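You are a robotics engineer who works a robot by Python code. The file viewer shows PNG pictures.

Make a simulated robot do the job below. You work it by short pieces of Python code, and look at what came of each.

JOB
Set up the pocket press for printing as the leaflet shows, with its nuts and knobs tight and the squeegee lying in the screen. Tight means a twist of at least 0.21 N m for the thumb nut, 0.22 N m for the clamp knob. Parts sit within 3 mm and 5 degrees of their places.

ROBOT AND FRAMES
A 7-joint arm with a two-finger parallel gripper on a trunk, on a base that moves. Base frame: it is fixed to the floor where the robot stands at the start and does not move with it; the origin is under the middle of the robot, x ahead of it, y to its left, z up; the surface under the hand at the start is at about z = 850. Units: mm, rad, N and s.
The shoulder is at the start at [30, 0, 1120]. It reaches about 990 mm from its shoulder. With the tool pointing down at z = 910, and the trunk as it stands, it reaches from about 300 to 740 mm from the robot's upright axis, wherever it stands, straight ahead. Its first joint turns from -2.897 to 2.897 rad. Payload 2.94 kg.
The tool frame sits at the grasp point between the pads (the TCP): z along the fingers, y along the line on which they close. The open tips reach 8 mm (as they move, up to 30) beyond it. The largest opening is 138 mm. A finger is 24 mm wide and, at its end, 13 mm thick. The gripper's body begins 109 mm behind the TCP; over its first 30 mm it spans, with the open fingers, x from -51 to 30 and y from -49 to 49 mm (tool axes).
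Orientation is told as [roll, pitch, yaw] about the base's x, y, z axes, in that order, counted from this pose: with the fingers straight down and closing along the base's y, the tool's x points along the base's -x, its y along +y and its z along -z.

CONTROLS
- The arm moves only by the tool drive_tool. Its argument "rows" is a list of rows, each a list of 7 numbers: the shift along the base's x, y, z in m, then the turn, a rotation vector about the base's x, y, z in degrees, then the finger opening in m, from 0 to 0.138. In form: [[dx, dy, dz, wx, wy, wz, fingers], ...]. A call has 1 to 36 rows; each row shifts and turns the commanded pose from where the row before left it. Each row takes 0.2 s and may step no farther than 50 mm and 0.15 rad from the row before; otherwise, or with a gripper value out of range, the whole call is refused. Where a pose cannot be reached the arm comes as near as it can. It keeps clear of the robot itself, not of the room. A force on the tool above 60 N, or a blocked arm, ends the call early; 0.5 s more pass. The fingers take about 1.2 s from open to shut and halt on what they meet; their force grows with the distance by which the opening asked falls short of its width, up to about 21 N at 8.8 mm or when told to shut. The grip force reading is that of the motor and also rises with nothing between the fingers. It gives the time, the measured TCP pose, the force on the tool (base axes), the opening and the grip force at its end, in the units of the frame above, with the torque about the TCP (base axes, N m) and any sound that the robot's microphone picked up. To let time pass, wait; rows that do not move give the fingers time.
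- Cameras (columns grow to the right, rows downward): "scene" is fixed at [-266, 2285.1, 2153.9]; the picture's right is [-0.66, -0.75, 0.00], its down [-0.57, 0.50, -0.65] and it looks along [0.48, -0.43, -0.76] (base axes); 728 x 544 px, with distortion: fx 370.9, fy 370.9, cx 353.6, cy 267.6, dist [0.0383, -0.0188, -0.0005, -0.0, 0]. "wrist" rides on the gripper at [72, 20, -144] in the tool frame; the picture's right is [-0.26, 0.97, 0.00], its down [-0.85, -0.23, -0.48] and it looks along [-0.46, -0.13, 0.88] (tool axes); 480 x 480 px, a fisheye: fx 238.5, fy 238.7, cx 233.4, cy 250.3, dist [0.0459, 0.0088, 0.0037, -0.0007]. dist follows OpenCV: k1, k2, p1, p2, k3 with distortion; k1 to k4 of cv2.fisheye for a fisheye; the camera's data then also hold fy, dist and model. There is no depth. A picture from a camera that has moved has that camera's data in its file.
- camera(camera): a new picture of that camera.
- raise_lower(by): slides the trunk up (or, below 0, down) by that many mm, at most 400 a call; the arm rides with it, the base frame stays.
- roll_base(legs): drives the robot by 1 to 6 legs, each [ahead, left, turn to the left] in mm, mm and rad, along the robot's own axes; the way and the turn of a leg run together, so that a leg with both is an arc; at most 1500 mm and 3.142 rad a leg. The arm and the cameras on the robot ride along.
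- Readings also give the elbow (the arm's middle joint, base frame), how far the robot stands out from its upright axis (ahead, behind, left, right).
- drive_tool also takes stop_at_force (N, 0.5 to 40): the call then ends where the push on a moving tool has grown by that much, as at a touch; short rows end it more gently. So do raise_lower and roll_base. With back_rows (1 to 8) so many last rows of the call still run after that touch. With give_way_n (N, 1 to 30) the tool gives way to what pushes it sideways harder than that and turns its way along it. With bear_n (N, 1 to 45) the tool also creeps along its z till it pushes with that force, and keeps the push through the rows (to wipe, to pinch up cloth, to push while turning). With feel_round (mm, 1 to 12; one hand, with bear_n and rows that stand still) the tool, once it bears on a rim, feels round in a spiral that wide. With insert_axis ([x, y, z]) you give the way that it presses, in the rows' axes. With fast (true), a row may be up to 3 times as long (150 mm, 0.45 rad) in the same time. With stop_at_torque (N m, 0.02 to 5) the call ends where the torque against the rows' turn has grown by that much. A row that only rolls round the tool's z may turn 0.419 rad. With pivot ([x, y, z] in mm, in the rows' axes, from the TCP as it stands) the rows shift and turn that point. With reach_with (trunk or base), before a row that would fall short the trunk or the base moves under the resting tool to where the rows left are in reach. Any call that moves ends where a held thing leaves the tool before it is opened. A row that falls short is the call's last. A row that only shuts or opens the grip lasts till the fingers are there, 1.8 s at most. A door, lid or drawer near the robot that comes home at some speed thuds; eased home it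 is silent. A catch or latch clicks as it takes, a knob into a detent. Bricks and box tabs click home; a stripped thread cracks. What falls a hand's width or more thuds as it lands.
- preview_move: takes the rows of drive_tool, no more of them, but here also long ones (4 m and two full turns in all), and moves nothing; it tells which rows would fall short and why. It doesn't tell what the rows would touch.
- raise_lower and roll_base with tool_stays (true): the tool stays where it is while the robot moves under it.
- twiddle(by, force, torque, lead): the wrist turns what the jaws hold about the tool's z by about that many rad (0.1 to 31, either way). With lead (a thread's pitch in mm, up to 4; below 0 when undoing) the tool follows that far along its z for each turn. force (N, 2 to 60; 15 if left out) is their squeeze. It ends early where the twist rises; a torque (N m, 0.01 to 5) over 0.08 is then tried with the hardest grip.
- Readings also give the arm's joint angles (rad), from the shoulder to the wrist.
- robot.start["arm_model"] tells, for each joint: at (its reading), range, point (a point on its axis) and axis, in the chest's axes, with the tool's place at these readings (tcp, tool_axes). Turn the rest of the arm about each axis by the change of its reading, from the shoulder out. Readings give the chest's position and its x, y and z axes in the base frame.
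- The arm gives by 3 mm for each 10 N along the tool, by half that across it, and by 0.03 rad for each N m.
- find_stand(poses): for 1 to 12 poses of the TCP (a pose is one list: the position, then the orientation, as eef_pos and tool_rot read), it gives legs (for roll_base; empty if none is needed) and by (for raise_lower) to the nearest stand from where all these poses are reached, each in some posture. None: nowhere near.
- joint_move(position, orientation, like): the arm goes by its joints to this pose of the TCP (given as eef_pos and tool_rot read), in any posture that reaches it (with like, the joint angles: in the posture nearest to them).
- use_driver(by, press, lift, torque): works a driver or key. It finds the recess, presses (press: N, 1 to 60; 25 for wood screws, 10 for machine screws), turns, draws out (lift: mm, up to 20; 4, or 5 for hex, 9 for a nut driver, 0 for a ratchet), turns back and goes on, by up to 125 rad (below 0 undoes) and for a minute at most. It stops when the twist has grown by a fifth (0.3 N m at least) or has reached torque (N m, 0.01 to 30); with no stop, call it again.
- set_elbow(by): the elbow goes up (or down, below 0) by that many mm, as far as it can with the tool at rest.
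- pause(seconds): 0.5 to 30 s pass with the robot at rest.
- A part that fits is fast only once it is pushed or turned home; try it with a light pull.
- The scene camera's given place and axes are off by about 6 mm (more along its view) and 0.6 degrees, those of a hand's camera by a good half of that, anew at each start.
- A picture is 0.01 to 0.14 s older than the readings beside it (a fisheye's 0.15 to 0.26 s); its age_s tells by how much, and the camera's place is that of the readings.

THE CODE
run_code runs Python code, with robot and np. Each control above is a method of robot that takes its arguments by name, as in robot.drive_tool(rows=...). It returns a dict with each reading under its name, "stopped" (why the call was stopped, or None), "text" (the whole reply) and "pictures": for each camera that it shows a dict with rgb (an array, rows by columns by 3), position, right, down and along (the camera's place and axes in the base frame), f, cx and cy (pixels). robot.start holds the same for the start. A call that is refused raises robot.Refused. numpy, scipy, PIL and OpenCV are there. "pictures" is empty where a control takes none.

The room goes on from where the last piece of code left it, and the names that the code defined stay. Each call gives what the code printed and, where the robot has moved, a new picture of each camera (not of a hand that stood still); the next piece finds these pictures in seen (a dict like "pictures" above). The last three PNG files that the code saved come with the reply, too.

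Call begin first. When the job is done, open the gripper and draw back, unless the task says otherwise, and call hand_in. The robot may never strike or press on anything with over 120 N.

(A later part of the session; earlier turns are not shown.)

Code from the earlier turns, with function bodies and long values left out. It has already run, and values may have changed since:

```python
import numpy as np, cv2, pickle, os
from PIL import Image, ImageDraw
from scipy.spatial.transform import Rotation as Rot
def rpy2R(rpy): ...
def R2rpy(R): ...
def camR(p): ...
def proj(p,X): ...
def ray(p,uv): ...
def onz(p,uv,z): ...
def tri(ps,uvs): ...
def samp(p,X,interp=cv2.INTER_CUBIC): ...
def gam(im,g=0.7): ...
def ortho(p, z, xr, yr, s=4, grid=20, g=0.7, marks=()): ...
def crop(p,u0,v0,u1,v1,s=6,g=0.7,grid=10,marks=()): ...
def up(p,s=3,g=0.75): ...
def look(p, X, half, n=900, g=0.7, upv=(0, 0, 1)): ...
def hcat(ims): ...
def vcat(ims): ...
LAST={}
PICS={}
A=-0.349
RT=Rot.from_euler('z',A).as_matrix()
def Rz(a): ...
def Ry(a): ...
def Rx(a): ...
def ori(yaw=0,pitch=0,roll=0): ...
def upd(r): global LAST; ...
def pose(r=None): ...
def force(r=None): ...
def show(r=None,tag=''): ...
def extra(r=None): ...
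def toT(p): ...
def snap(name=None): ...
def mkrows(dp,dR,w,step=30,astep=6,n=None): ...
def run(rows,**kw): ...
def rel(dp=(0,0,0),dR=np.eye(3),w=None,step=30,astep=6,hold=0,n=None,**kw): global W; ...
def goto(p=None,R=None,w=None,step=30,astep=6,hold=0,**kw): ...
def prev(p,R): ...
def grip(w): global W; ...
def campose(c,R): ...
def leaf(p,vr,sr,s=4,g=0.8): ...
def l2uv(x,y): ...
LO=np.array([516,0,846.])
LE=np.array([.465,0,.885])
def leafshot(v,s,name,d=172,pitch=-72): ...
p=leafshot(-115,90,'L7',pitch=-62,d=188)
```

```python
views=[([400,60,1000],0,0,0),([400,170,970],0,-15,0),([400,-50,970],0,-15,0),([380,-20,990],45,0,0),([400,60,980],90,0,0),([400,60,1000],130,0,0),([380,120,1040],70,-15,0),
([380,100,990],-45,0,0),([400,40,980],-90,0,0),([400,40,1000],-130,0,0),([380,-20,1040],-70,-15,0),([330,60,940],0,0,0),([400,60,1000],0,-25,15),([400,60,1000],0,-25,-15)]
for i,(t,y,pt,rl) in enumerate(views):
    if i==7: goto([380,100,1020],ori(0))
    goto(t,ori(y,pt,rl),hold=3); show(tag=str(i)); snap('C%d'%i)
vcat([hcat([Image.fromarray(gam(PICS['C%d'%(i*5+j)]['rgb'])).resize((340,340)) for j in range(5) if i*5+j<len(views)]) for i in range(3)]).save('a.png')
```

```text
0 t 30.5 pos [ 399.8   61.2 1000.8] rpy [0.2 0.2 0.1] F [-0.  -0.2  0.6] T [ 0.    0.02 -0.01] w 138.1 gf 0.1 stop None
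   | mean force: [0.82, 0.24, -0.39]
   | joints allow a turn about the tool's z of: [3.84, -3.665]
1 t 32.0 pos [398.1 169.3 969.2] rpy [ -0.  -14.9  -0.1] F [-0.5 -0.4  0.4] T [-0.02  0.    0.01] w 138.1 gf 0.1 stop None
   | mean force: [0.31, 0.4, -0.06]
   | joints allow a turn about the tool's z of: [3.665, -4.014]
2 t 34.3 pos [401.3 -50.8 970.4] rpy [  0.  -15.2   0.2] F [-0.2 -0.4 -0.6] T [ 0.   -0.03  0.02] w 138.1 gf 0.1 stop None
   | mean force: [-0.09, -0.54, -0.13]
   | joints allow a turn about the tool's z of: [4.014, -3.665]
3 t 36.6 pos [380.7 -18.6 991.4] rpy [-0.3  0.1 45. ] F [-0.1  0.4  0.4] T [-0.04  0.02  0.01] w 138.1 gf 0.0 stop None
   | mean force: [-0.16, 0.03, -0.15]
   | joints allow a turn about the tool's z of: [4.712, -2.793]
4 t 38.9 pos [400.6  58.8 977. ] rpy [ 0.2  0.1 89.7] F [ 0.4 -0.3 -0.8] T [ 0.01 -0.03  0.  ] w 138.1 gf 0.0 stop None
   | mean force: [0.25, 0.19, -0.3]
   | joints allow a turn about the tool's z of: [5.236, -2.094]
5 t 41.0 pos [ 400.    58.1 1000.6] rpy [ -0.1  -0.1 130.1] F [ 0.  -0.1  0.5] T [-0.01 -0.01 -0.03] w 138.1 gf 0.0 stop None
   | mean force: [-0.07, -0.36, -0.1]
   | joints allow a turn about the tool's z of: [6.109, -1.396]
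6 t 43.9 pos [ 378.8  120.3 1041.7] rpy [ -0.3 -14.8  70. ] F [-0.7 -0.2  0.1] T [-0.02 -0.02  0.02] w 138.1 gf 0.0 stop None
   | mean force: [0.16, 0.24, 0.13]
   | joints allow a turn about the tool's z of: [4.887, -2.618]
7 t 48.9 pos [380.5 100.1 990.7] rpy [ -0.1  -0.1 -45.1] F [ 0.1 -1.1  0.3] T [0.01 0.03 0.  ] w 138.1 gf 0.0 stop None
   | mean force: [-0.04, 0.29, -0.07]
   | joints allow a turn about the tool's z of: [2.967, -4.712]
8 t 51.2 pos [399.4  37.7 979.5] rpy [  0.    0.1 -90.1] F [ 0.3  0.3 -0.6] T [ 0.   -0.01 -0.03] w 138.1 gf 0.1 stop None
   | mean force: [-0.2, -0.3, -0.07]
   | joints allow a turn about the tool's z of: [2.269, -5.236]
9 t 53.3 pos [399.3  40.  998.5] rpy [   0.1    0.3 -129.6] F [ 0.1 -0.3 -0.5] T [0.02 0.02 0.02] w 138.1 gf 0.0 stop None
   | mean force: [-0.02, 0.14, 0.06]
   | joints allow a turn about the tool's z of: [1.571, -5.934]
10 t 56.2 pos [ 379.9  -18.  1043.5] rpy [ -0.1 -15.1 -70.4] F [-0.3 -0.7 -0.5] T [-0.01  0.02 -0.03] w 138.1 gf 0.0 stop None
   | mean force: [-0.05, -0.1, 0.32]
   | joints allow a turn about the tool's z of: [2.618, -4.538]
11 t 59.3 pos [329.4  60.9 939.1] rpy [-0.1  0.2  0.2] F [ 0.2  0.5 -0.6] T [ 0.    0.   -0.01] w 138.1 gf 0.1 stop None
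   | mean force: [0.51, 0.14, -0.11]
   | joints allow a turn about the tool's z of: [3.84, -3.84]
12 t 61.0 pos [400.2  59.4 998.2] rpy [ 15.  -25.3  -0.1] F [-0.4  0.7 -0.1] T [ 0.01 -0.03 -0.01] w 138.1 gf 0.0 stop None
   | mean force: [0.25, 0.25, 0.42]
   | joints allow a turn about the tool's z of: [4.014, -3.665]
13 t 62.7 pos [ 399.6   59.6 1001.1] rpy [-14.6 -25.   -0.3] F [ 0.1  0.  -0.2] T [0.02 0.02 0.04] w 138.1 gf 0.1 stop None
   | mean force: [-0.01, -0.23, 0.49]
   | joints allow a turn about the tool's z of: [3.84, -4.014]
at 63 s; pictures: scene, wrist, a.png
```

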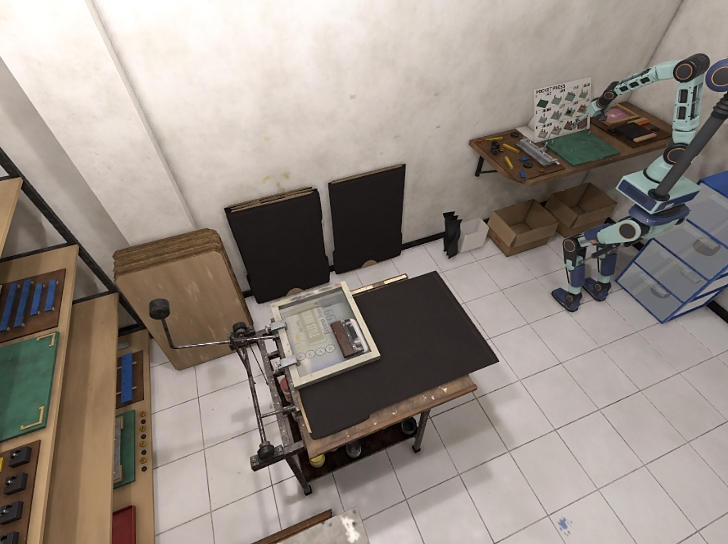

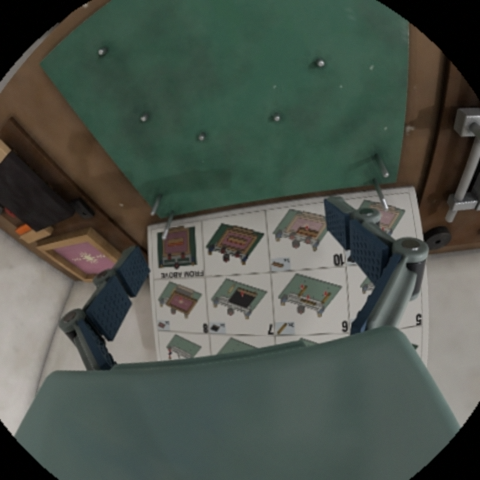

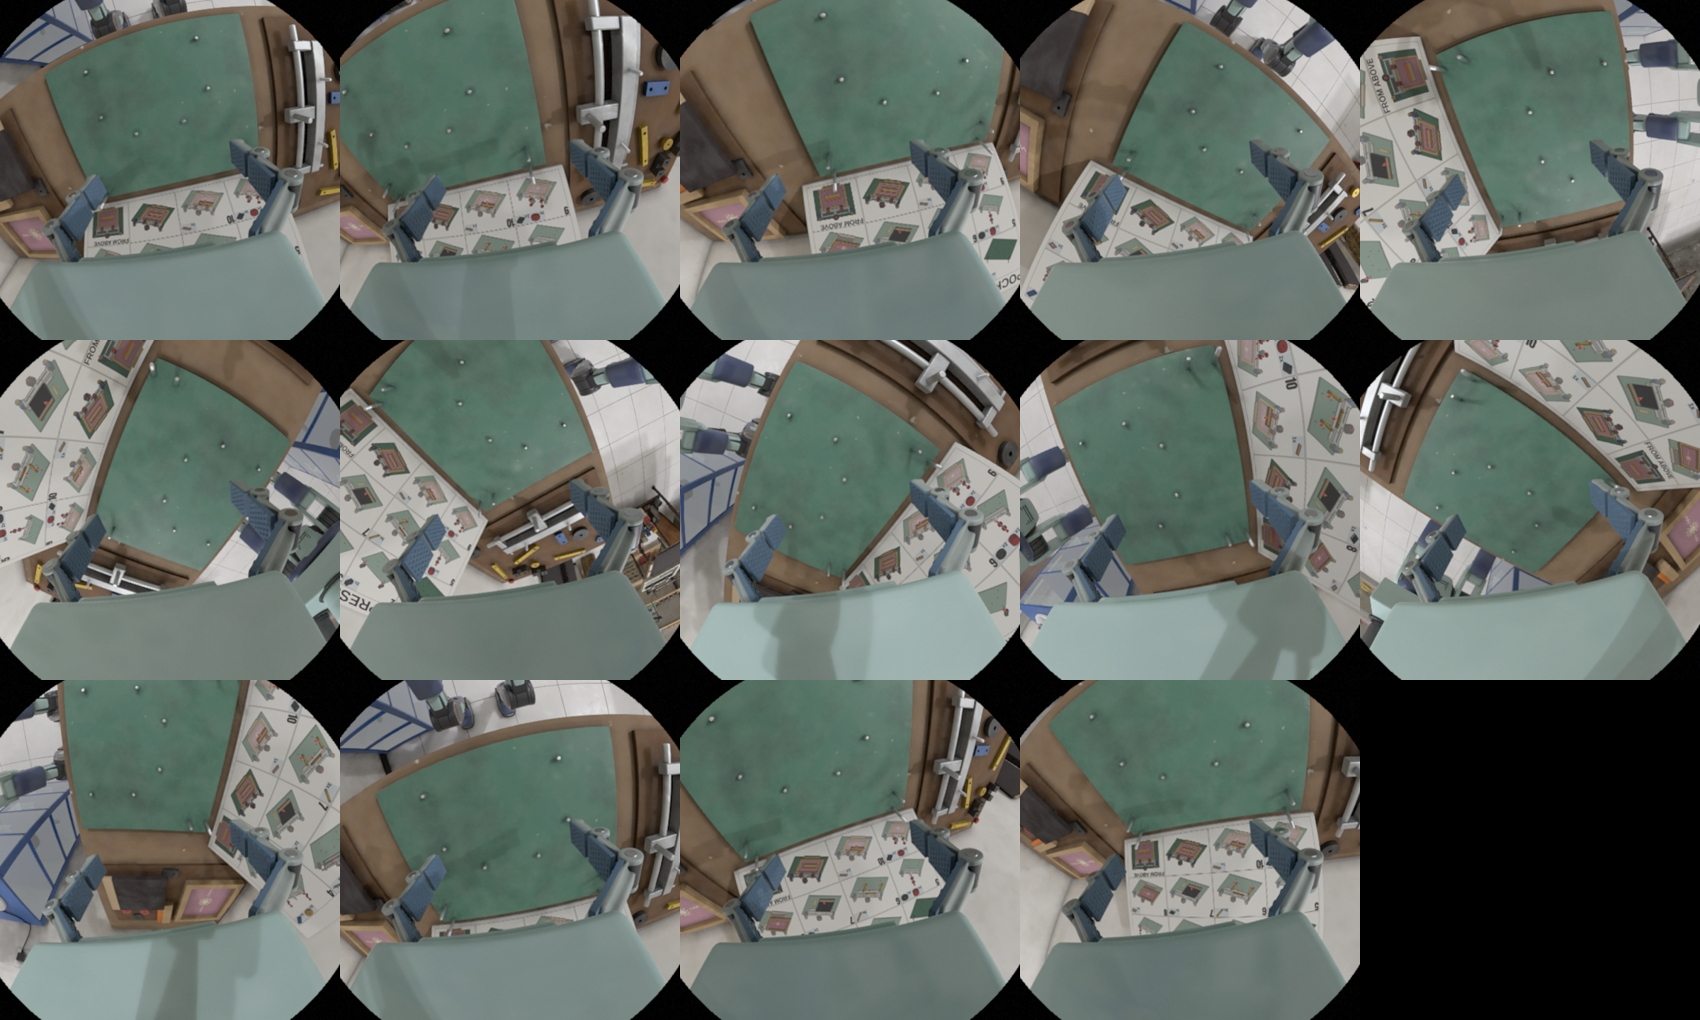

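```python
from scipy.optimize import least_squares
from scipy.sparse import lil_matrix
names=['L%d'%i for i in range(8)]+['C%d'%i for i in range(14)]
# nominal mount from the pictures
Ts=[];Rs=[]
for n in names:
    p=PICS[n]; Ts.append(p['R'].T@(p['position']-p['tcp'])); Rs.append(p['R'].T@camR(p))
Ts=np.array(Ts); print(Ts.mean(0),Ts.std(0)); Rm=Rot.from_matrix(Rs).mean(); print(np.degrees((Rot.from_matrix(Rs)*Rm.inv()).as_rotvec()).std(0))
T_NOM=Ts.mean(0); R_NOM=Rm.as_matrix()
mask=np.zeros((480,480),np.uint8); cv2.circle(mask,(233,250),268,1,-1)
for poly in [[(0,480),(0,420),(45,362),(60,360),(52,315),(88,268),(135,238),(158,268),(120,355),(345,330),(378,285),(318,235),(318,190),(385,203),(392,232),(432,235),(432,290),(410,325),(480,420),(480,480)]]:
    cv2.fillPoly(mask,[np.array(poly)],0)
mask[:3]=0;mask[:,:3]=0;mask[:,-3:]=0
def withcal(p,T,Rc,dp=None):
    q=dict(p); R=p['R']; t=p['tcp']
    if dp is not None: t=t+dp[:3]; R=Rot.from_rotvec(dp[3:]).as_matrix()@R
    M=R@Rc; q['position']=t+R@T; q['right'],q['down'],q['along']=M.T; return q
def patch(p,X,a,b,h,s):
    t=np.arange(-h*s,h*s+1)/s; U,V=np.meshgrid(t,t)
    P=X+U[...,None]*a+V[...,None]*b; uv=proj(p,P).astype(np.float32)
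    m=cv2.remap(mask,uv[...,0],uv[...,1],cv2.INTER_NEAREST)
    return cv2.remap(p['rgb'].astype(np.float32),uv[...,0],uv[...,1],cv2.INTER_CUBIC),m
def hp(im,s): 
    im=np.log(im+10); return cv2.GaussianBlur(im,(0,0),0.7*s)-cv2.GaussianBlur(im,(0,0),4*s)
def match(ref,q,X,a,b,h=9,sr=6,s=2):
    im,m=patch(q,X,a,b,h+sr,s)
    if m[sr*s:-sr*s,sr*s:-sr*s].min()==0: return None
    c=cv2.matchTemplate(hp(im,s),ref,cv2.TM_CCOEFF_NORMED); i,j=np.unravel_index(c.argmax(),c.shape)
    if min(i,j)==0 or i==c.shape[0]-1 or j==c.shape[1]-1: return None
    di=.5*(c[i-1,j]-c[i+1,j])/(c[i-1,j]-2*c[i,j]+c[i+1,j]); dj=.5*(c[i,j-1]-c[i,j+1])/(c[i,j-1]-2*c[i,j]+c[i,j+1])
    return c[i,j],proj(q,X+a*((j+dj)/s-sr)+b*((i+di)/s-sr))
EV=np.array([0,1.,0])
ref=np.array(leaf(PICS['L0'],(-160,255),(10,300),2,1.0).convert('L'))
pts=cv2.goodFeaturesToTrack(cv2.GaussianBlur(ref,(0,0),1.5),120,0.04,28,blockSize=13)[:,0]
feats=[(LO+(300-y/2)*LE+(255-x/2)*EV,EV,LE,'L0') for x,y in pts]
def collect(feats,T,Rc,sr=6,thr=0.8):
    Q={n:withcal(PICS[n],T,Rc) for n in names}; obs=[]
    for k,(X,a,b,rn) in enumerate(feats):
        im,m=patch(Q[rn],X,a,b,9+sr,2)
        if m[sr*2:-sr*2,sr*2:-sr*2].min()==0: continue
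        rf=hp(im,2)[sr*2:-sr*2,sr*2:-sr*2]; o=[]
        for n in names:
            r=match(rf,Q[n],X,a,b,9,sr)
            if r and r[0]>thr: o.append((names.index(n),k,*r[1]))
        if len(o)>=4: obs+=o
    return np.array(obs)
obs=collect(feats,T_NOM,R_NOM,sr=9); print(len(obs),np.bincount(obs[:,0].astype(int)))
def BA(obs,feats,T,Rc,sp=0.3,sa=0.0015):
    ks=np.unique(obs[:,1].astype(int)); idx={k:i for i,k in enumerate(ks)}
    vi=obs[:,0].astype(int); ki=np.array([idx[int(k)] for k in obs[:,1]]); nv=len(names)
    x0=np.r_[T,0,0,0,np.zeros(6*nv),np.array([feats[k][0] for k in ks]).ravel()]
    def res(x):
        Rn=Rot.from_rotvec(x[3:6]).as_matrix()@Rc; D=x[6:6+6*nv].reshape(-1,6); X=x[6+6*nv:].reshape(-1,3); o=np.zeros((len(obs),2))
        for v in range(nv):
            m=vi==v
            if m.any(): o[m]=proj(withcal(PICS[names[v]],x[:3],Rn,D[v]),X[ki[m]])-obs[m,2:]
        return np.r_[o.ravel()/0.25,(D/np.array([sp]*3+[sa]*3)).ravel()]
    S=lil_matrix((2*len(obs)+6*nv,len(x0)),dtype=int)
    for i in range(len(obs)):
        S[2*i:2*i+2,:6]=1; S[2*i:2*i+2,6+6*vi[i]:12+6*vi[i]]=1; S[2*i:2*i+2,6+6*nv+3*ki[i]:9+6*nv+3*ki[i]]=1
    for i in range(6*nv): S[2*len(obs)+i,6+i]=1
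    sol=least_squares(res,x0,jac_sparsity=S,x_scale='jac',loss='soft_l1',f_scale=2,max_nfev=60)
    x=sol.x; r=res(x)[:2*len(obs)]*.25
    print('rms px',np.sqrt((r**2).mean()),'med',np.median(abs(r)),'T',x[:3],'dR deg',np.degrees(x[3:6]))
    D=x[6:6+6*nv].reshape(-1,6); print('pose dev',D[:,:3].std(0),np.degrees(D[:,3:].std(0)))
    return x[:3],Rot.from_rotvec(x[3:6]).as_matrix()@Rc,{k:x[6+6*nv+3*i:9+6*nv+3*i] for k,i in idx.items()},D
T1,R1,XS,D=BA(obs,feats,T_NOM,R_NOM)
P=np.array(list(XS.values())); c=P.mean(0); n=np.linalg.svd(P-c)[2][2]; print(c,n,((P-c)@n).std())
```

```text
[  72.53   19.82 -144.95] [1.   1.08 0.86]
[0.08 0.08 0.08]
code14:25: RuntimeWarning: invalid value encountered in log
  im=np.log(im+10); return cv2.GaussianBlur(im,(0,0),0.7*s)-cv2.GaussianBlur(im,(0,0),4*s)
869 [103  23  25  46  54  74  61  49  32  26  30  12  28  47  43  20  29  36  31   0  50  50]
rms px 0.08306264465201907 med 0.05220305556241556 T [  69.61   21.94 -145.59] dR deg [ 0.37 -0.18 -0.19]
pose dev [0.47 0.42 0.56] [0.04 0.05 0.08]
[583.99  46.01 976.56] [ 0.87 -0.   -0.5 ] 0.20481952987288068
at 63 s; pictures: none, as the robot has not moved
```

```python
def hp(im,s): 
    im=np.log(np.maximum(im,0)+10); return cv2.GaussianBlur(im,(0,0),0.7*s)-cv2.GaussianBlur(im,(0,0),4*s)
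feats2=[(XS[k],EV,np.cross(n,EV)*np.sign(np.cross(n,EV)[2]),'L0') for k in XS]
obs=collect(feats2,T1,R1,sr=5,thr=0.8); print(len(obs))
T2,R2,XS2,D=BA(obs,feats2,T1,R1,sp=1.0,sa=0.003)
for i,nm in enumerate(names):
    p=PICS[nm]; dcam=(p['position']-p['R']@T_NOM)-p['tcp']; drot=Rot.from_matrix(camR(p)@R_NOM.T@p['R'].T).as_rotvec(degrees=True)
    print(nm,(obs[:,0]==i).sum(),'BA dev',D[i,:3],np.degrees(D[i,3:]),'| cam-tcp',dcam,drot)
```

```text
882
rms px 0.07334147782573507 med 0.04444461876491346 T [  69.73   21.96 -145.55] dR deg [-0.02 -0.01  0.01]
pose dev [0.55 0.51 0.7 ] [0.03 0.05 0.09]
L0 103 BA dev [-0.65 -0.24  0.47] [ 0.04 -0.14  0.04] | cam-tcp [-1.14 -0.69  0.19] [ 0.12 -0.14  0.11]
L1 25 BA dev [-1.11  0.64 -0.44] [-0.    0.03  0.04] | cam-tcp [-0.28  0.8   0.1 ] [0.02 0.07 0.07]
L2 25 BA dev [ 0.72 -0.46 -0.18] [ 0.   -0.06  0.05] | cam-tcp [0.41 0.09 0.7 ] [ 0.   -0.02  0.07]
L3 49 BA dev [-0.35 -0.15 -0.06] [-0.02 -0.07 -0.13] | cam-tcp [ 1.1  -1.31  0.5 ] [-0.04 -0.02  0.01]
L4 57 BA dev [ 0.1  -0.5  -0.71] [ 0.01  0.06 -0.08] | cam-tcp [ 0.26 -0.38 -0.4 ] [0.01 0.16 0.01]
L5 74 BA dev [ 0.1  -0.58 -0.  ] [-0.02  0.02  0.  ] | cam-tcp [ 0.38 -2.01  1.01] [ 0.05 -0.01 -0.01]
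L6 61 BA dev [0.07 0.32 0.33] [-0.01  0.03 -0.03] | cam-tcp [-0.18  0.47  1.94] [-0.03  0.1  -0.13]
L7 51 BA dev [ 1.36 -0.2   0.07] [ 0.01  0.02 -0.06] | cam-tcp [ 1.32  1.33 -0.13] [-0.02  0.    0.05]
C0 32 BA dev [ 0.19 -0.51 -1.07] [-0.02  0.08 -0.01] | cam-tcp [-0.7  -1.11 -1.63] [ 0.01 -0.05  0.02]
C1 26 BA dev [0.49 0.28 0.19] [-0.02 -0.04  0.  ] | cam-tcp [-1.18  0.18  0.77] [0.04 0.13 0.02]
C2 31 BA dev [-0.42  0.33  0.12] [ 0.04  0.05 -0.1 ] | cam-tcp [-1.67  1.35 -0.9 ] [ 0.06 -0.04 -0.2 ]
C3 12 BA dev [-0.35 -0.19  0.3 ] [-0.07 -0.03  0.05] | cam-tcp [-1.17  0.26 -0.12] [-0.12 -0.03  0.08]
C4 29 BA dev [ 0.06 -1.29  0.05] [-0.02  0.03  0.17] | cam-tcp [-1.38 -0.94  0.2 ] [ 0.1  -0.02 -0.08]
C5 46 BA dev [-0.28  0.25  1.98] [-0.02  0.02  0.05] | cam-tcp [-1.08  1.63  1.54] [-0.02 -0.06  0.05]
C6 46 BA dev [-0.34  0.55  1.14] [0.04 0.07 0.05] | cam-tcp [-0.4   1.18  1.16] [0.02 0.07 0.14]
C7 22 BA dev [ 0.06  0.01 -0.48] [-0.04 -0.01  0.22] | cam-tcp [-1.49  0.38  0.64] [-0.15  0.01  0.02]
C8 28 BA dev [-0.52 -0.37 -0.23] [ 0.1  -0.05 -0.14] | cam-tcp [-1.03  0.21 -0.5 ] [ 0.09  0.02 -0.14]
C9 36 BA dev [-0.55  1.11  0.18] [-0.02  0.01 -0.16] | cam-tcp [-1.22  0.77 -0.13] [-0.07  0.11 -0.01]
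C10 30 BA dev [ 0.9   0.09 -1.44] [-0.01 -0.06  0.05] | cam-tcp [ 0.28  1.32 -1.97] [ 0.02 -0.12  0.08]
C11 0 BA dev [0. 0. 0.] [0. 0. 0.] | cam-tcp [ 0.03 -1.4  -0.75] [-0.13 -0.12  0.14]
C12 50 BA dev [0.09 0.24 0.66] [-0.03  0.01 -0.08] | cam-tcp [-0.34  1.64  1.32] [-0.07  0.06 -0.08]
C13 49 BA dev [ 0.59  0.61 -0.61] [ 0.03 -0.03  0.04] | cam-tcp [0.25 0.42 0.29] [0.02 0.03 0.05]
at 63 s; pictures: none, as the robot has not moved
```

```python
T_NOM=np.array([72.3,19.9,-144.5])
print(np.mean([PICS[n]['R'].T@(PICS[n]['position']-PICS[n]['tcp']) for n in names],0))
def avgpose(p):
    Rc=camR(p)@R_NOM.T; R=Rot.from_matrix([Rc,p['R']]).mean().as_matrix()
    return (p['tcp']+p['position']-Rc@T_NOM)/2,R
RAW={n:dict(PICS[n]) for n in names}
for n in names:
    PICS[n]['tcp'],PICS[n]['R']=avgpose(RAW[n])
T3,R3,XS3,D=BA(obs,feats2,T2,R2,sp=0.5,sa=0.0012)
TC,RC=T3,R3
for i,n in enumerate(names):
    q=withcal(PICS[n],TC,RC,D[i]); q['tcp']=q['tcp']+D[i,:3]; q['R']=Rot.from_rotvec(D[i,3:]).as_matrix()@q['R']; PICS[n]=q
# landmark store
LM=[]
for k,X in XS3.items():
    _,a,b,_=feats2[k]
    o=obs[(obs[:,1]==k)&(obs[:,0]==0)]
    if len(o)==0: continue
    im,m=patch(PICS['L0'],X,a,b,14,2)
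    LM.append((X,a,b,hp(im,2)[10:-10,10:-10]))
print(len(LM))
def refine(p,verbose=True,sp=0.6,sa=0.0013,thr=0.85):
    Xs=[];uv=[]
    for X,a,b,rf in LM:
        u=proj(p,X)
        if not(5<u[0]<475 and 5<u[1]<400): continue
        r=match(rf,p,X,a,b,9,5)
        if r and r[0]>thr: Xs.append(X); uv.append(r[1])
    if len(Xs)<6: return p
    Xs=np.array(Xs); uv=np.array(uv)
    f=lambda d:np.r_[(proj(withcal(p,TC,RC,d),Xs)-uv).ravel()/0.15,d[:3]/sp,d[3:]/sa]
    d=least_squares(f,np.zeros(6),loss='soft_l1',x_scale=[1,1,1,.002,.002,.002]).x
    q=withcal(p,TC,RC,d); q['tcp']=p['tcp']+d[:3]; q['R']=Rot.from_rotvec(d[3:]).as_matrix()@p['R']
    if verbose: print('  refine n=%d'%len(Xs),d[:3],np.degrees(d[3:]),'med px %.2f'%np.median(abs(f(d)[:-6]*.15)))
    return q
def snap(name=None,ref=True,navg=1):
    r=robot.camera(camera='wrist'); p=toT(r['pictures']['wrist'])
    if navg>1:
        p['rgb']=np.mean([p['rgb']]+[robot.camera(camera='wrist')['pictures']['wrist']['rgb'] for _ in range(navg-1)],0).round().astype(np.uint8)
    p['tcp'],p['R']=pose(); p['w']=LAST['gripper_width']
    p['tcp'],p['R']=avgpose(p); p=withcal(p,TC,RC)
    if ref: p=refine(p)
    if name:
        PICS[name]=p; pickle.dump(p,open('pic_%s.pkl'%name,'wb'))
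    return p
pickle.dump((TC,RC,LM,T_NOM,R_NOM),open('cal.pkl','wb'))
# plate height by texture agreement
def zscan(ns,xr,yr,zs,s=1.5):
    xs=np.arange(xr[0],xr[1],1/s); ys=np.arange(yr[0],yr[1],1/s); U,V=np.meshgrid(xs,ys,indexing='ij'); out=[]
    for z in zs:
        X=np.stack([U,V,np.full_like(U,z)],-1); ims=[];ms=[]
        for n in ns:
            uv=proj(PICS[n],X).astype(np.float32)
            ims.append(hp(cv2.remap(PICS[n]['rgb'].astype(np.float32),uv[...,0],uv[...,1],cv2.INTER_CUBIC).mean(-1),s*1.5)); ms.append(cv2.erode(cv2.remap(mask,uv[...,0],uv[...,1],cv2.INTER_NEAREST),np.ones((15,15)))>0)
        sc=[]
        for i in range(len(ns)):
            for j in range(i):
                m=ms[i]&ms[j]
                if m.mean()>0.3: sc.append(np.corrcoef(ims[i][m],ims[j][m])[0,1])
        out.append(np.mean(sc))
    return np.array(out)
zs=np.arange(844,872,2.)
CN=['C%d'%i for i in range(14) if i!=11]
print(zs); print(zscan(CN,(280,430),(175,225),zs)); print(zscan(CN,(230,360),(-5,130),zs)); print(zscan(CN,(420,480),(-200,-150),zs))
```

```text
[  72.53   19.82 -144.95]
rms px 0.07597047707168421 med 0.04658415499203272 T [  69.39   22.17 -145.96] dR deg [0.02 0.02 0.  ]
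pose dev [0.4  0.41 0.39] [0.02 0.02 0.06]
103
[844. 846. 848. 850. 852. 854. 856. 858. 860. 862. 864. 866. 868. 870.]
[0.05 0.07 0.1  0.13 0.17 0.22 0.29 0.39 0.51 0.66 0.79 0.83 0.76 0.53]
[0.09 0.11 0.14 0.17 0.21 0.26 0.32 0.39 0.47 0.56 0.64 0.67 0.64 0.56]
[0.36 0.47 0.56 0.59 0.56 0.53 0.39 0.27 0.19 0.13 0.12 0.14 0.2  0.21]
at 63 s; pictures: none, as the robot has not moved
```

```python
def lookm(p,X,half,n=300,g=0.7,lines=(),upv=(0,0,1)):
    X=np.asarray(X,float); a=X-p['position']; D=np.linalg.norm(a); a/=D
    r=np.cross(a,upv); r/=np.linalg.norm(r); dn=np.cross(a,r)
    im=look(p,X,half,n,g,upv); d=ImageDraw.Draw(im,'RGBA')
    for L in lines:
        Q=np.asarray(L,float)-p['position']; Q=Q*(D/(Q@a))[:,None]
        xy=np.stack([Q@r,Q@dn],1)/half*n/2+n/2
        d.line([tuple(q) for q in xy],fill=(255,0,255,170))
    return im
def circ(c,r,n=32): 
    t=np.linspace(0,2*np.pi,n+1); return np.asarray(c,float)+np.stack([r*np.cos(t),r*np.sin(t),0*t],1)
def vis(p,X):
    u=proj(p,X); return 8<u[0]<472 and 8<u[1]<470 and mask[int(u[1]),int(u[0])]>0
def multi(X,ns,half,n=280,lines=(),k=6,g=0.7):
    ns=[m for m in ns if vis(PICS[m],X)]; ns.sort(key=lambda m:np.linalg.norm(PICS[m]['position']-X)); ims=[]
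    for m in ns[:k]:
        im=lookm(PICS[m],X,half,n,g,lines); ImageDraw.Draw(im).text((2,2),m+' %d'%np.linalg.norm(PICS[m]['position']-X),fill=(255,255,0)); ims.append(im)
    return hcat(ims)
ALL=list(PICS)
ortho(PICS['C0'],865.7,(195,520),(-140,260),s=3.5,grid=20).save('a.png')
vcat([multi([u,v,890],ALL,45,lines=[[(u+du,v,866),(u+du,v,866+10)] for du in (-18,18)]) for u,v in [(462,-84),(462,205)]]+[multi([u,v,870],ALL,15) for u,v in [(372,102),(328,150)]]).save('b.png')
```

```text
at 63 s; pictures: a.png, b.png
```

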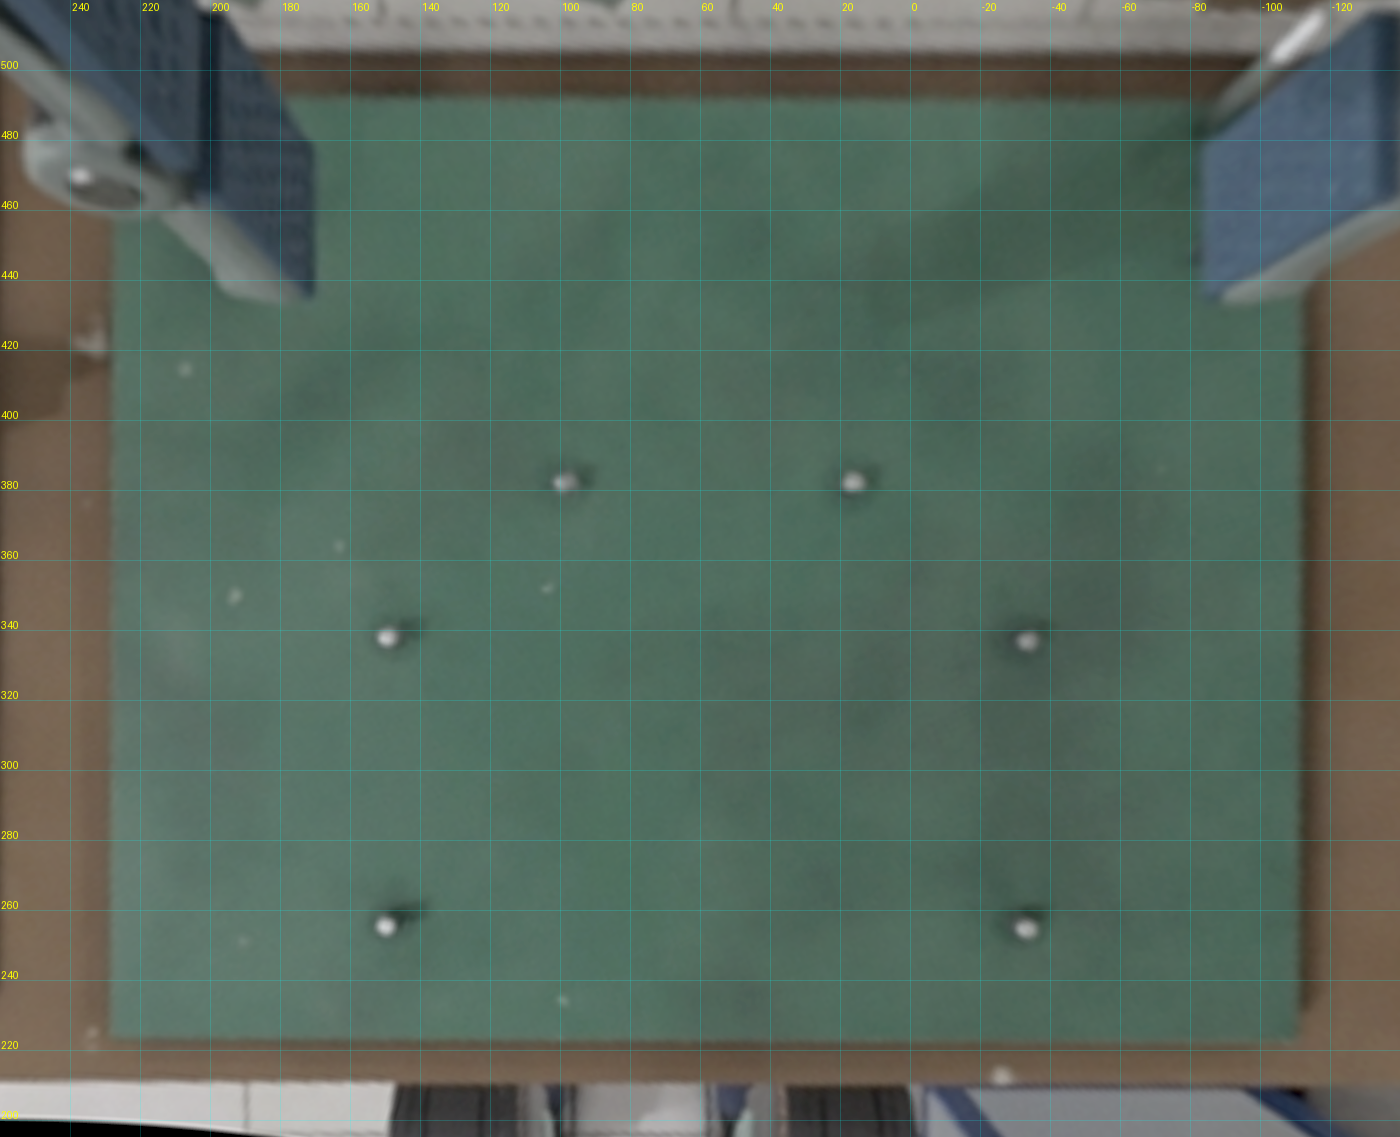

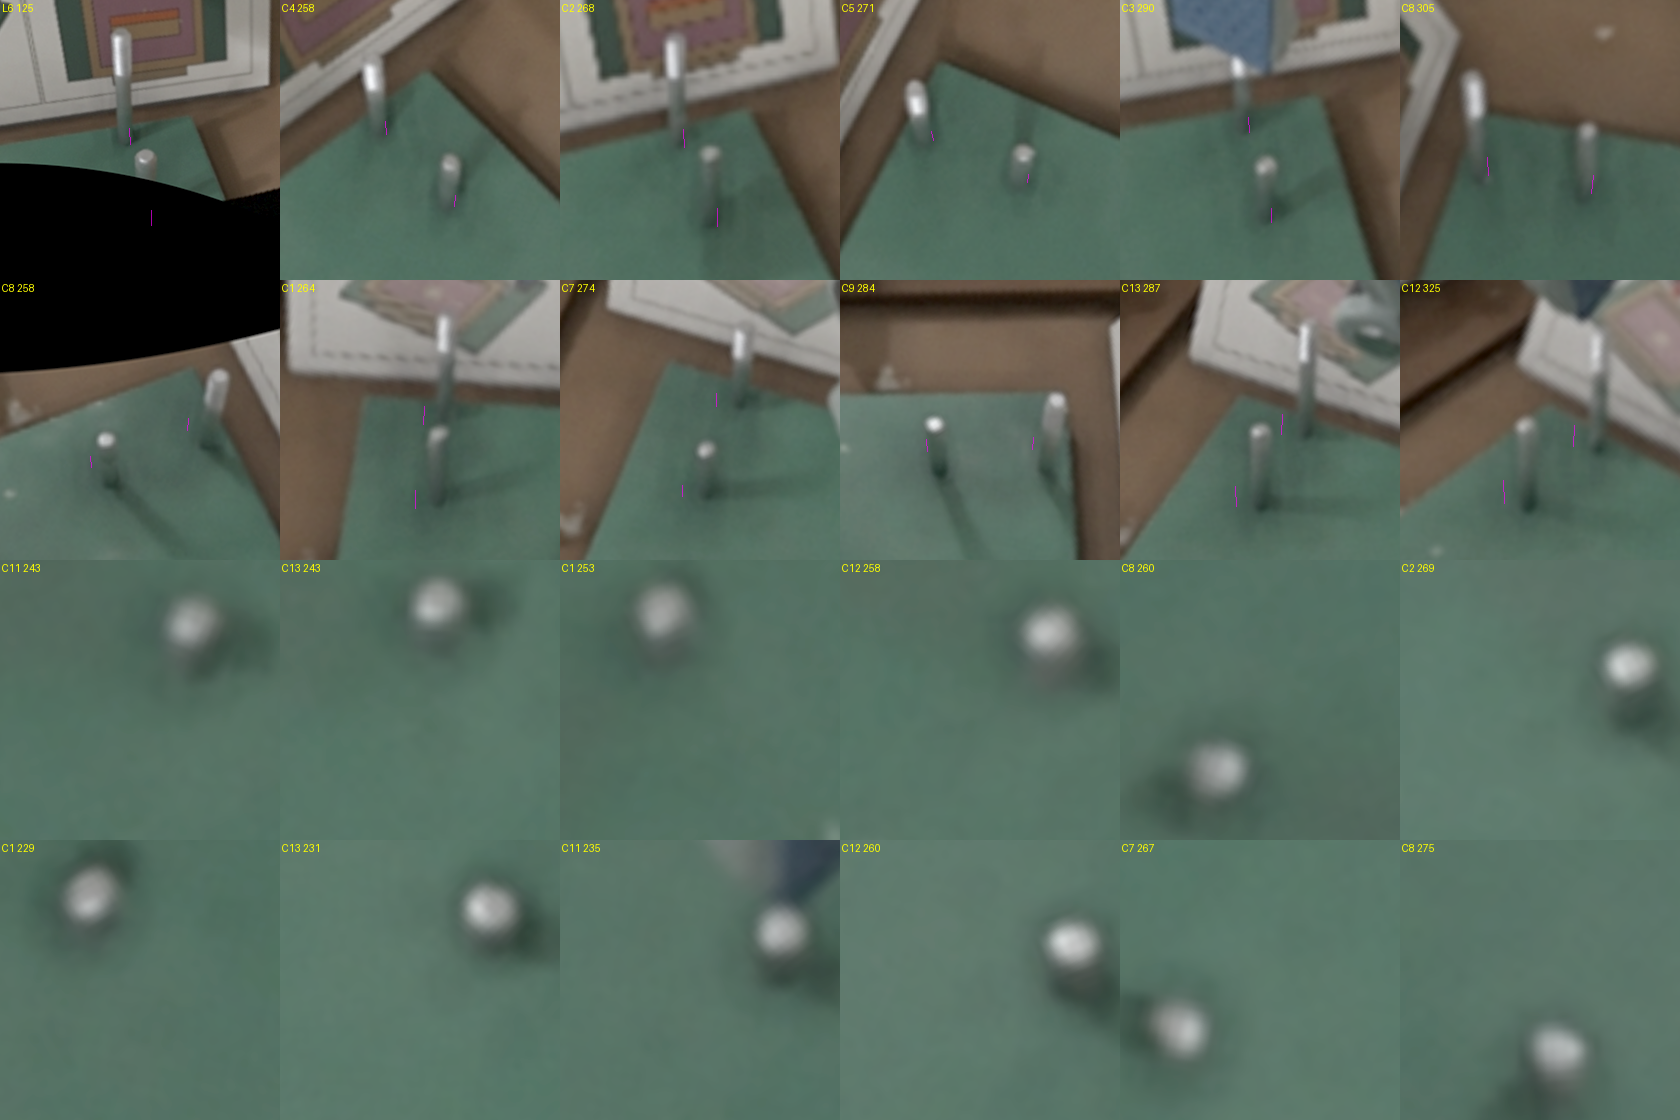

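```python
def vframe(p,X,upv=(0,0,1)):
    a=np.asarray(X,float)-p['position']; a/=np.linalg.norm(a); r=np.cross(a,upv); r/=np.linalg.norm(r); return r,np.cross(a,r)
def blob(p,X,half=6,n=49):
    r,dn=vframe(p,X); t=np.linspace(-half,half,n); U,V=np.meshgrid(t,t)
    im=samp(p,X+U[...,None]*r+V[...,None]*dn).astype(float)[...,0]
    w=np.clip(im-(np.median(im)+0.25*(im.max()-np.median(im))),0,0.35*(im.max()-np.median(im)))
    return proj(p,X+r*(w*U).sum()/w.sum()+dn*(w*V).sum()/w.sum())
PINS=[]
for X in [(380,99,874),(380,17,874),(337,148,874),(255,148,874),(336,-31,874),(255,-31,874)]:
    X=np.array(X,float)
    for it in range(3):
        ns=[m for m in ALL if m[0]=='C' and all(vis(PICS[m],X+d) for d in [(8,8,0),(-8,8,0),(8,-8,0),(-8,-8,0)])]
        X,e=tri([PICS[m] for m in ns],[blob(PICS[m],X) for m in ns])
    print(X,np.round(e,1)); PINS.append(X)
STUD={'Rb':(482,-81.7,930),'Rf':(446,-81.7,908),'Lb':(482.5,198.3,930),'Lf':(446.5,198.3,908)}
def cyl(c,r,z0): 
    return [circ(c,r),circ((c[0],c[1],z0),r)]
vcat([multi(np.array(STUD[k])-(0,0,10),ALL,18,lines=cyl(STUD[k],3,866)) for k in STUD]).save('a.png')
```

```text
[380.56  98.64 874.46] [0.1 0.3 0.2 0.5 0.1 0.3 0.4 0.2 0.1 0.6 0.2 0.9 0.3 0.4]
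[380.21  18.58 874.64] [0.4 0.2 0.4 0.3 0.2 0.3 0.4 0.5 0.3 0.7 0.3 1.2 0.4 0.1]
[337.42 147.51 874.49] [0.3 0.4 0.1 0.1 0.1 0.6 0.1 0.2 0.4 0.2 0.2]
[257.14 147.83 874.28] [0.5 0.3 0.6 0.1 0.6 0.2 0.1 0.4 0.8]
[336.52 -29.76 874.72] [0.1 0.1 0.4 0.7 0.3 0.6 0.3 0.5 0.5 0.2 1.3 0.5 0.4]
[256.37 -29.38 874.43] [0.6 0.6 0.3 0.6 0.3 0.8 0.5 1.2 0.7]
at 63 s; pictures: a.png
```

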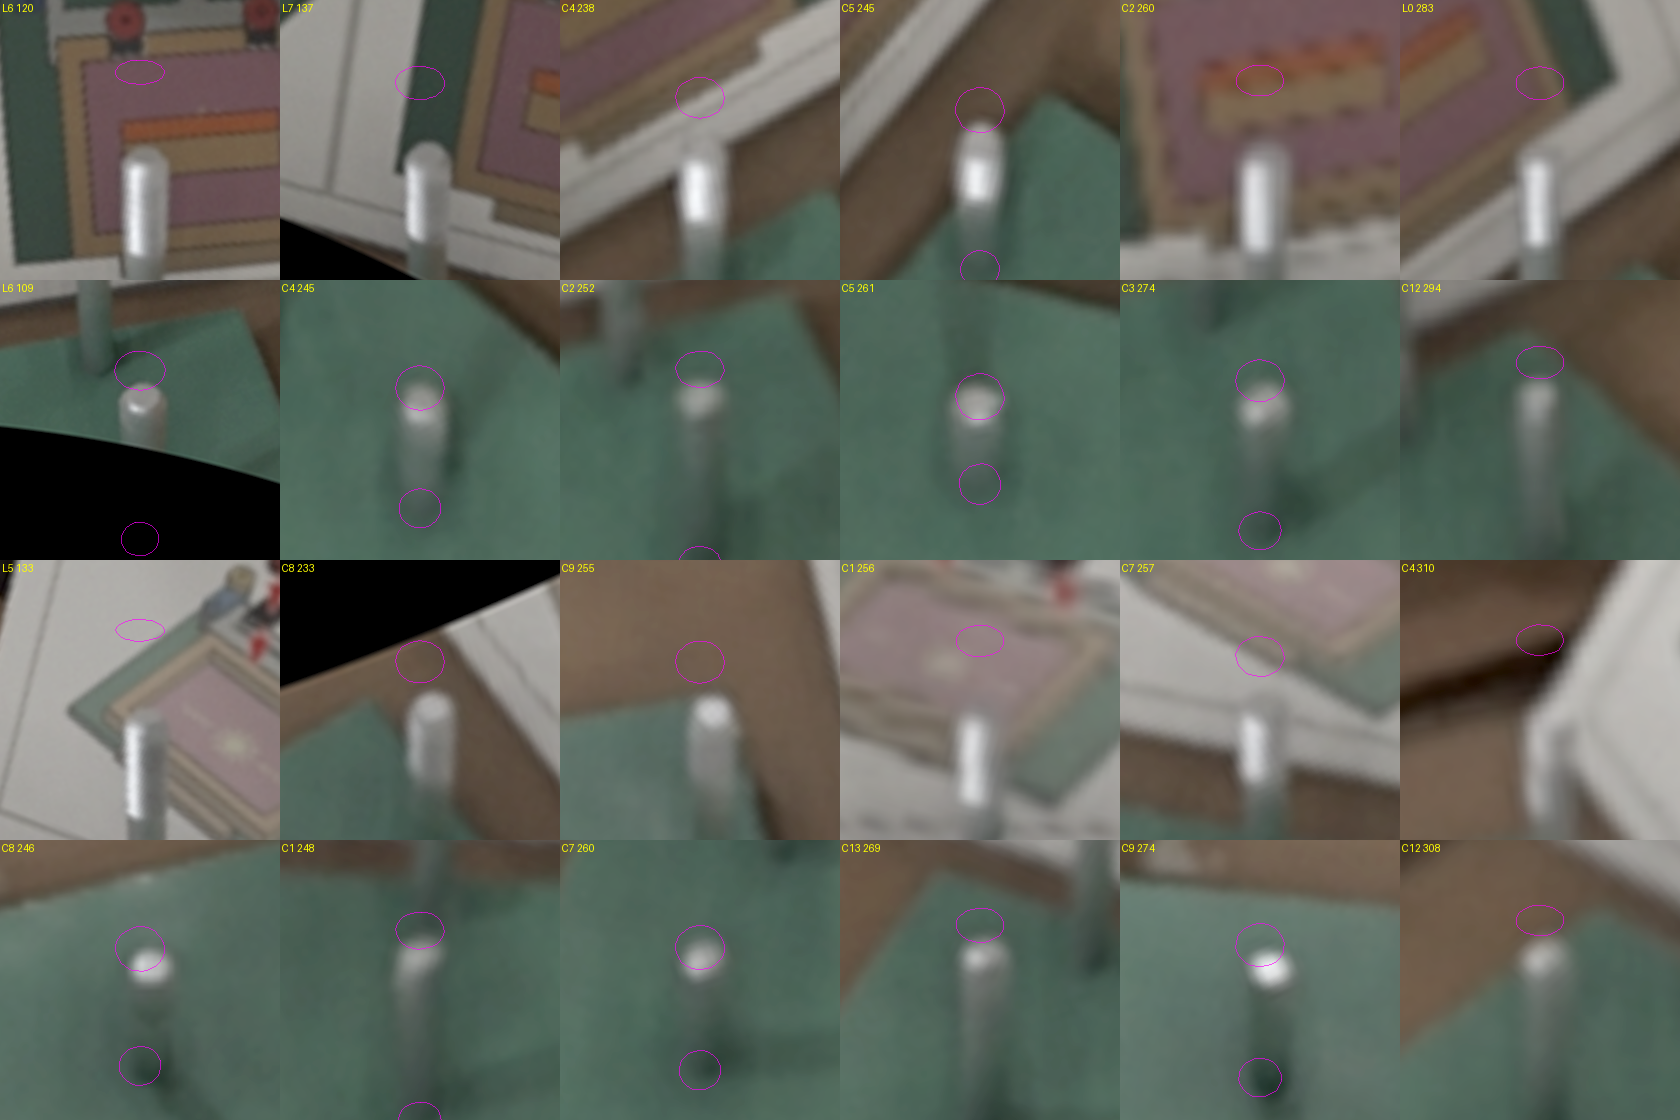

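```python
def basepos():
    c=RT.T@np.array(LAST['chest position']); h=LAST['robot x, y, heading'][2]-A; return c[:2],h
def base_to(u,v,**kw):
    c,h=basepos(); d=Rot.from_euler('z',-h).as_matrix()[:2,:2]@(np.array([u,v])-c)
    r=upd(robot.roll_base(legs=[[float(d[0]),float(d[1]),0.0]],**kw)); show(); print('base',basepos())
goto([270,60,1080],ori(0)); show(); print(basepos())
base_to(-40,300)
goto([380,420,1050],ori(0),hold=3); show(); p=snap('T0')
ortho(p,858,(200,720),(250,650),s=2.5).save('a.png')
```

```text
t 64.4 pos [ 270.6   61.1 1080. ] rpy [-0.1 -0.5  0.3] F [0.4 0.6 0. ] T [-0.01 -0.03 -0.02] w 138.1 gf 0.1 stop None
   | joints allow a turn about the tool's z of: [2.967, -2.967]
(array([-150.07,   63.83]), -0.0030000000000000027)
 t 67.2 pos [ 381.7  300.3 1079.3] rpy [-0.1 -0.4  0.5] F [ 0.2  0.3 -0.5] T [ 0.03  0.01 -0.01] w 138.1 gf 0.0 stop None
base (array([-39.31, 300.15]), -0.0020000000000000018)
 t 68.8 pos [ 380.6  422.2 1049.4] rpy [-0.2  0.1 -0.1] F [ 0.4 -0.4  0.1] T [ 0.02  0.02 -0.02] w 138.1 gf 0.0 stop None
   | mean force: [0.1, 0.09, -0.35]
   | joints allow a turn about the tool's z of: [2.793, -3.316]
  refine n=8 [-0.05  0.96 -0.02] [-0.11  0.    0.03] med px 0.05
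at 69 s; pictures: scene, wrist, a.png
```

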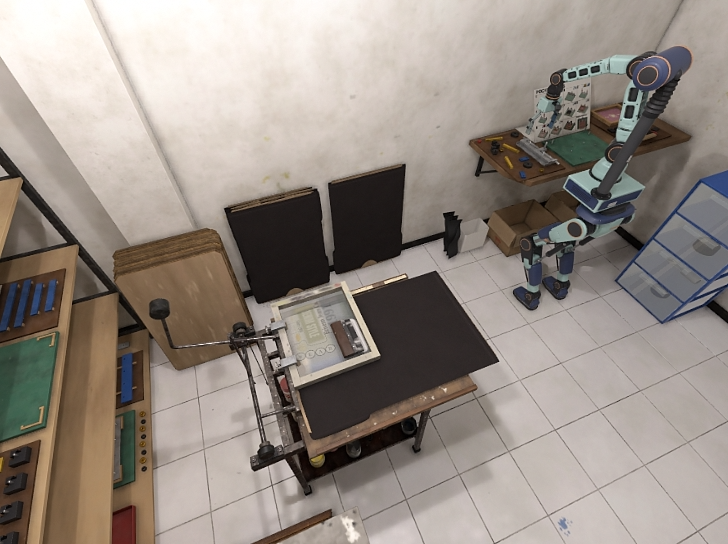

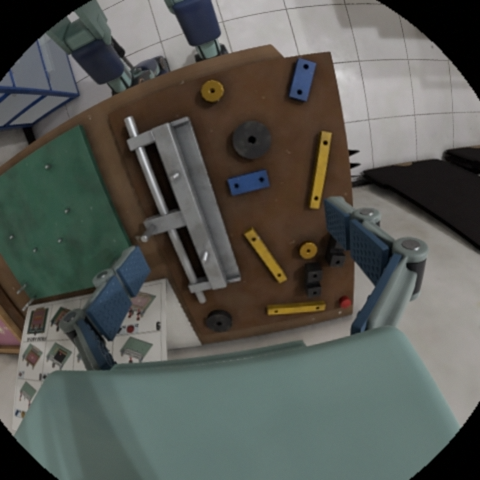

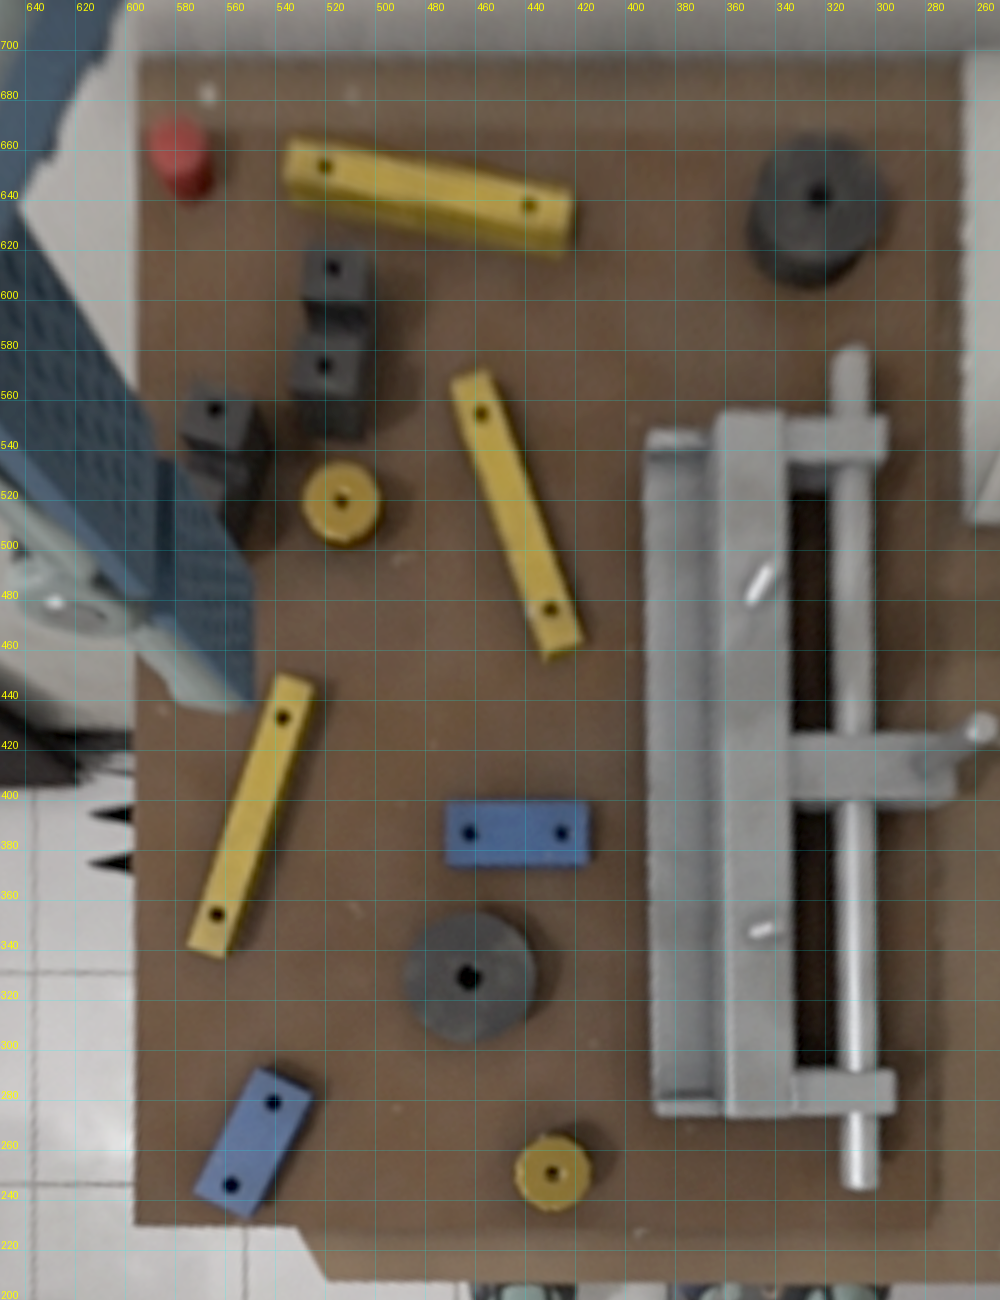

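```python
views=[([330,470,970],0,0,0),([440,380,985],0,0,0),([560,400,985],0,-10,0),([580,535,975],0,-10,0),([520,520,975],-60,0,0),([520,500,985],70,0,0),([420,380,985],-90,0,0),([420,420,985],90,-10,0)]
for i,(t,y,pt,rl) in enumerate(views):
    goto(t,ori(y,pt,rl),hold=3); show(tag=str(i)); snap('T%d'%(i+1))
vcat([hcat([Image.fromarray(gam(PICS['T%d'%(i*4+j+1)]['rgb'])).resize((420,420)) for j in range(4)]) for i in range(2)]).save('a.png')
```

```text
0 t 70.3 pos [331.7 470.6 972.8] rpy [ 0.1 -0.1 -0.1] F [ 0.6  1.  -0.6] T [-0.02  0.    0.  ] w 138.1 gf 0.0 stop None
   | mean force: [-0.08, 0.45, -0.69]
   | joints allow a turn about the tool's z of: [3.491, -4.538]
  refine n=7 [-0.12  0.24 -0.61] [ 0.08  0.02 -0.  ] med px 0.08
1 t 72.0 pos [438.4 379.7 985.4] rpy [ 0.2 -0.1  0. ] F [ 0.8 -1.2  0.1] T [-0.01 -0.01  0.02] w 138.1 gf 0.1 stop None
   | mean force: [0.47, -0.18, -0.08]
   | joints allow a turn about the tool's z of: [3.665, -4.014]
  refine n=17 [-0.09  1.14 -0.67] [0.01 0.03 0.02] med px 0.09
2 t 73.7 pos [559.1 399.2 983. ] rpy [-0.3 -9.9  0.2] F [-0.3  0.2 -0.2] T [ 0.04  0.01 -0.04] w 138.1 gf 0.1 stop None
   | mean force: [0.27, -0.05, 0.04]
   | joints allow a turn about the tool's z of: [3.491, -3.84]
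  refine n=31 [ 0.61  0.68 -0.34] [-0.01  0.02 -0.01] med px 0.06
3 t 75.4 pos [579.8 534.7 977.1] rpy [  0.1 -10.4   0.1] F [ 0.6  1.1 -0.2] T [ 0.02 -0.02  0.  ] w 138.1 gf 0.1 stop None
   | mean force: [0.32, 0.17, 0.34]
   | joints allow a turn about the tool's z of: [3.142, -3.84]
4 t 78.3 pos [519.9 518.6 972.7] rpy [ -0.1   0.  -60. ] F [-0.4 -1.1  0.1] T [ 0.01  0.01 -0.04] w 138.1 gf 0.1 stop None
   | mean force: [-0.41, -0.37, -0.19]
   | joints allow a turn about the tool's z of: [2.094, -5.061]
5 t 83.4 pos [519.1 500.4 985.4] rpy [-0.1  0.  69.8] F [0.2 0.2 0. ] T [-0.02  0.03  0.01] w 138.1 gf 0.0 stop None
   | mean force: [0.1, 0.0, 0.24]
   | joints allow a turn about the tool's z of: [4.363, -2.793]
6 t 89.5 pos [419.4 381.2 985.6] rpy [  0.4   0.3 -90.1] F [-0.2 -0.3 -0.1] T [-0.02  0.03  0.01] w 138.1 gf 0.1 stop None
   | mean force: [0.07, -0.02, -0.03]
   | joints allow a turn about the tool's z of: [2.094, -4.887]
7 t 94.7 pos [420.4 408.2 986.6] rpy [ -4.1  -8.  139.7] F [-0.1 -0.7 -1. ] T [-0.01 -0.   -0.02] w 138.1 gf 0.0 stop None
   | out of reach, approached as far as the arm can: row 23 (row 23: joint 6, 7 at its end (1 is at the shoulder); short by 2.0 mm and 0.105 rad)
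   | joints allow a turn about the tool's z of: [0.0, -6.283]
at 95 s; pictures: scene, wrist, a.png
```

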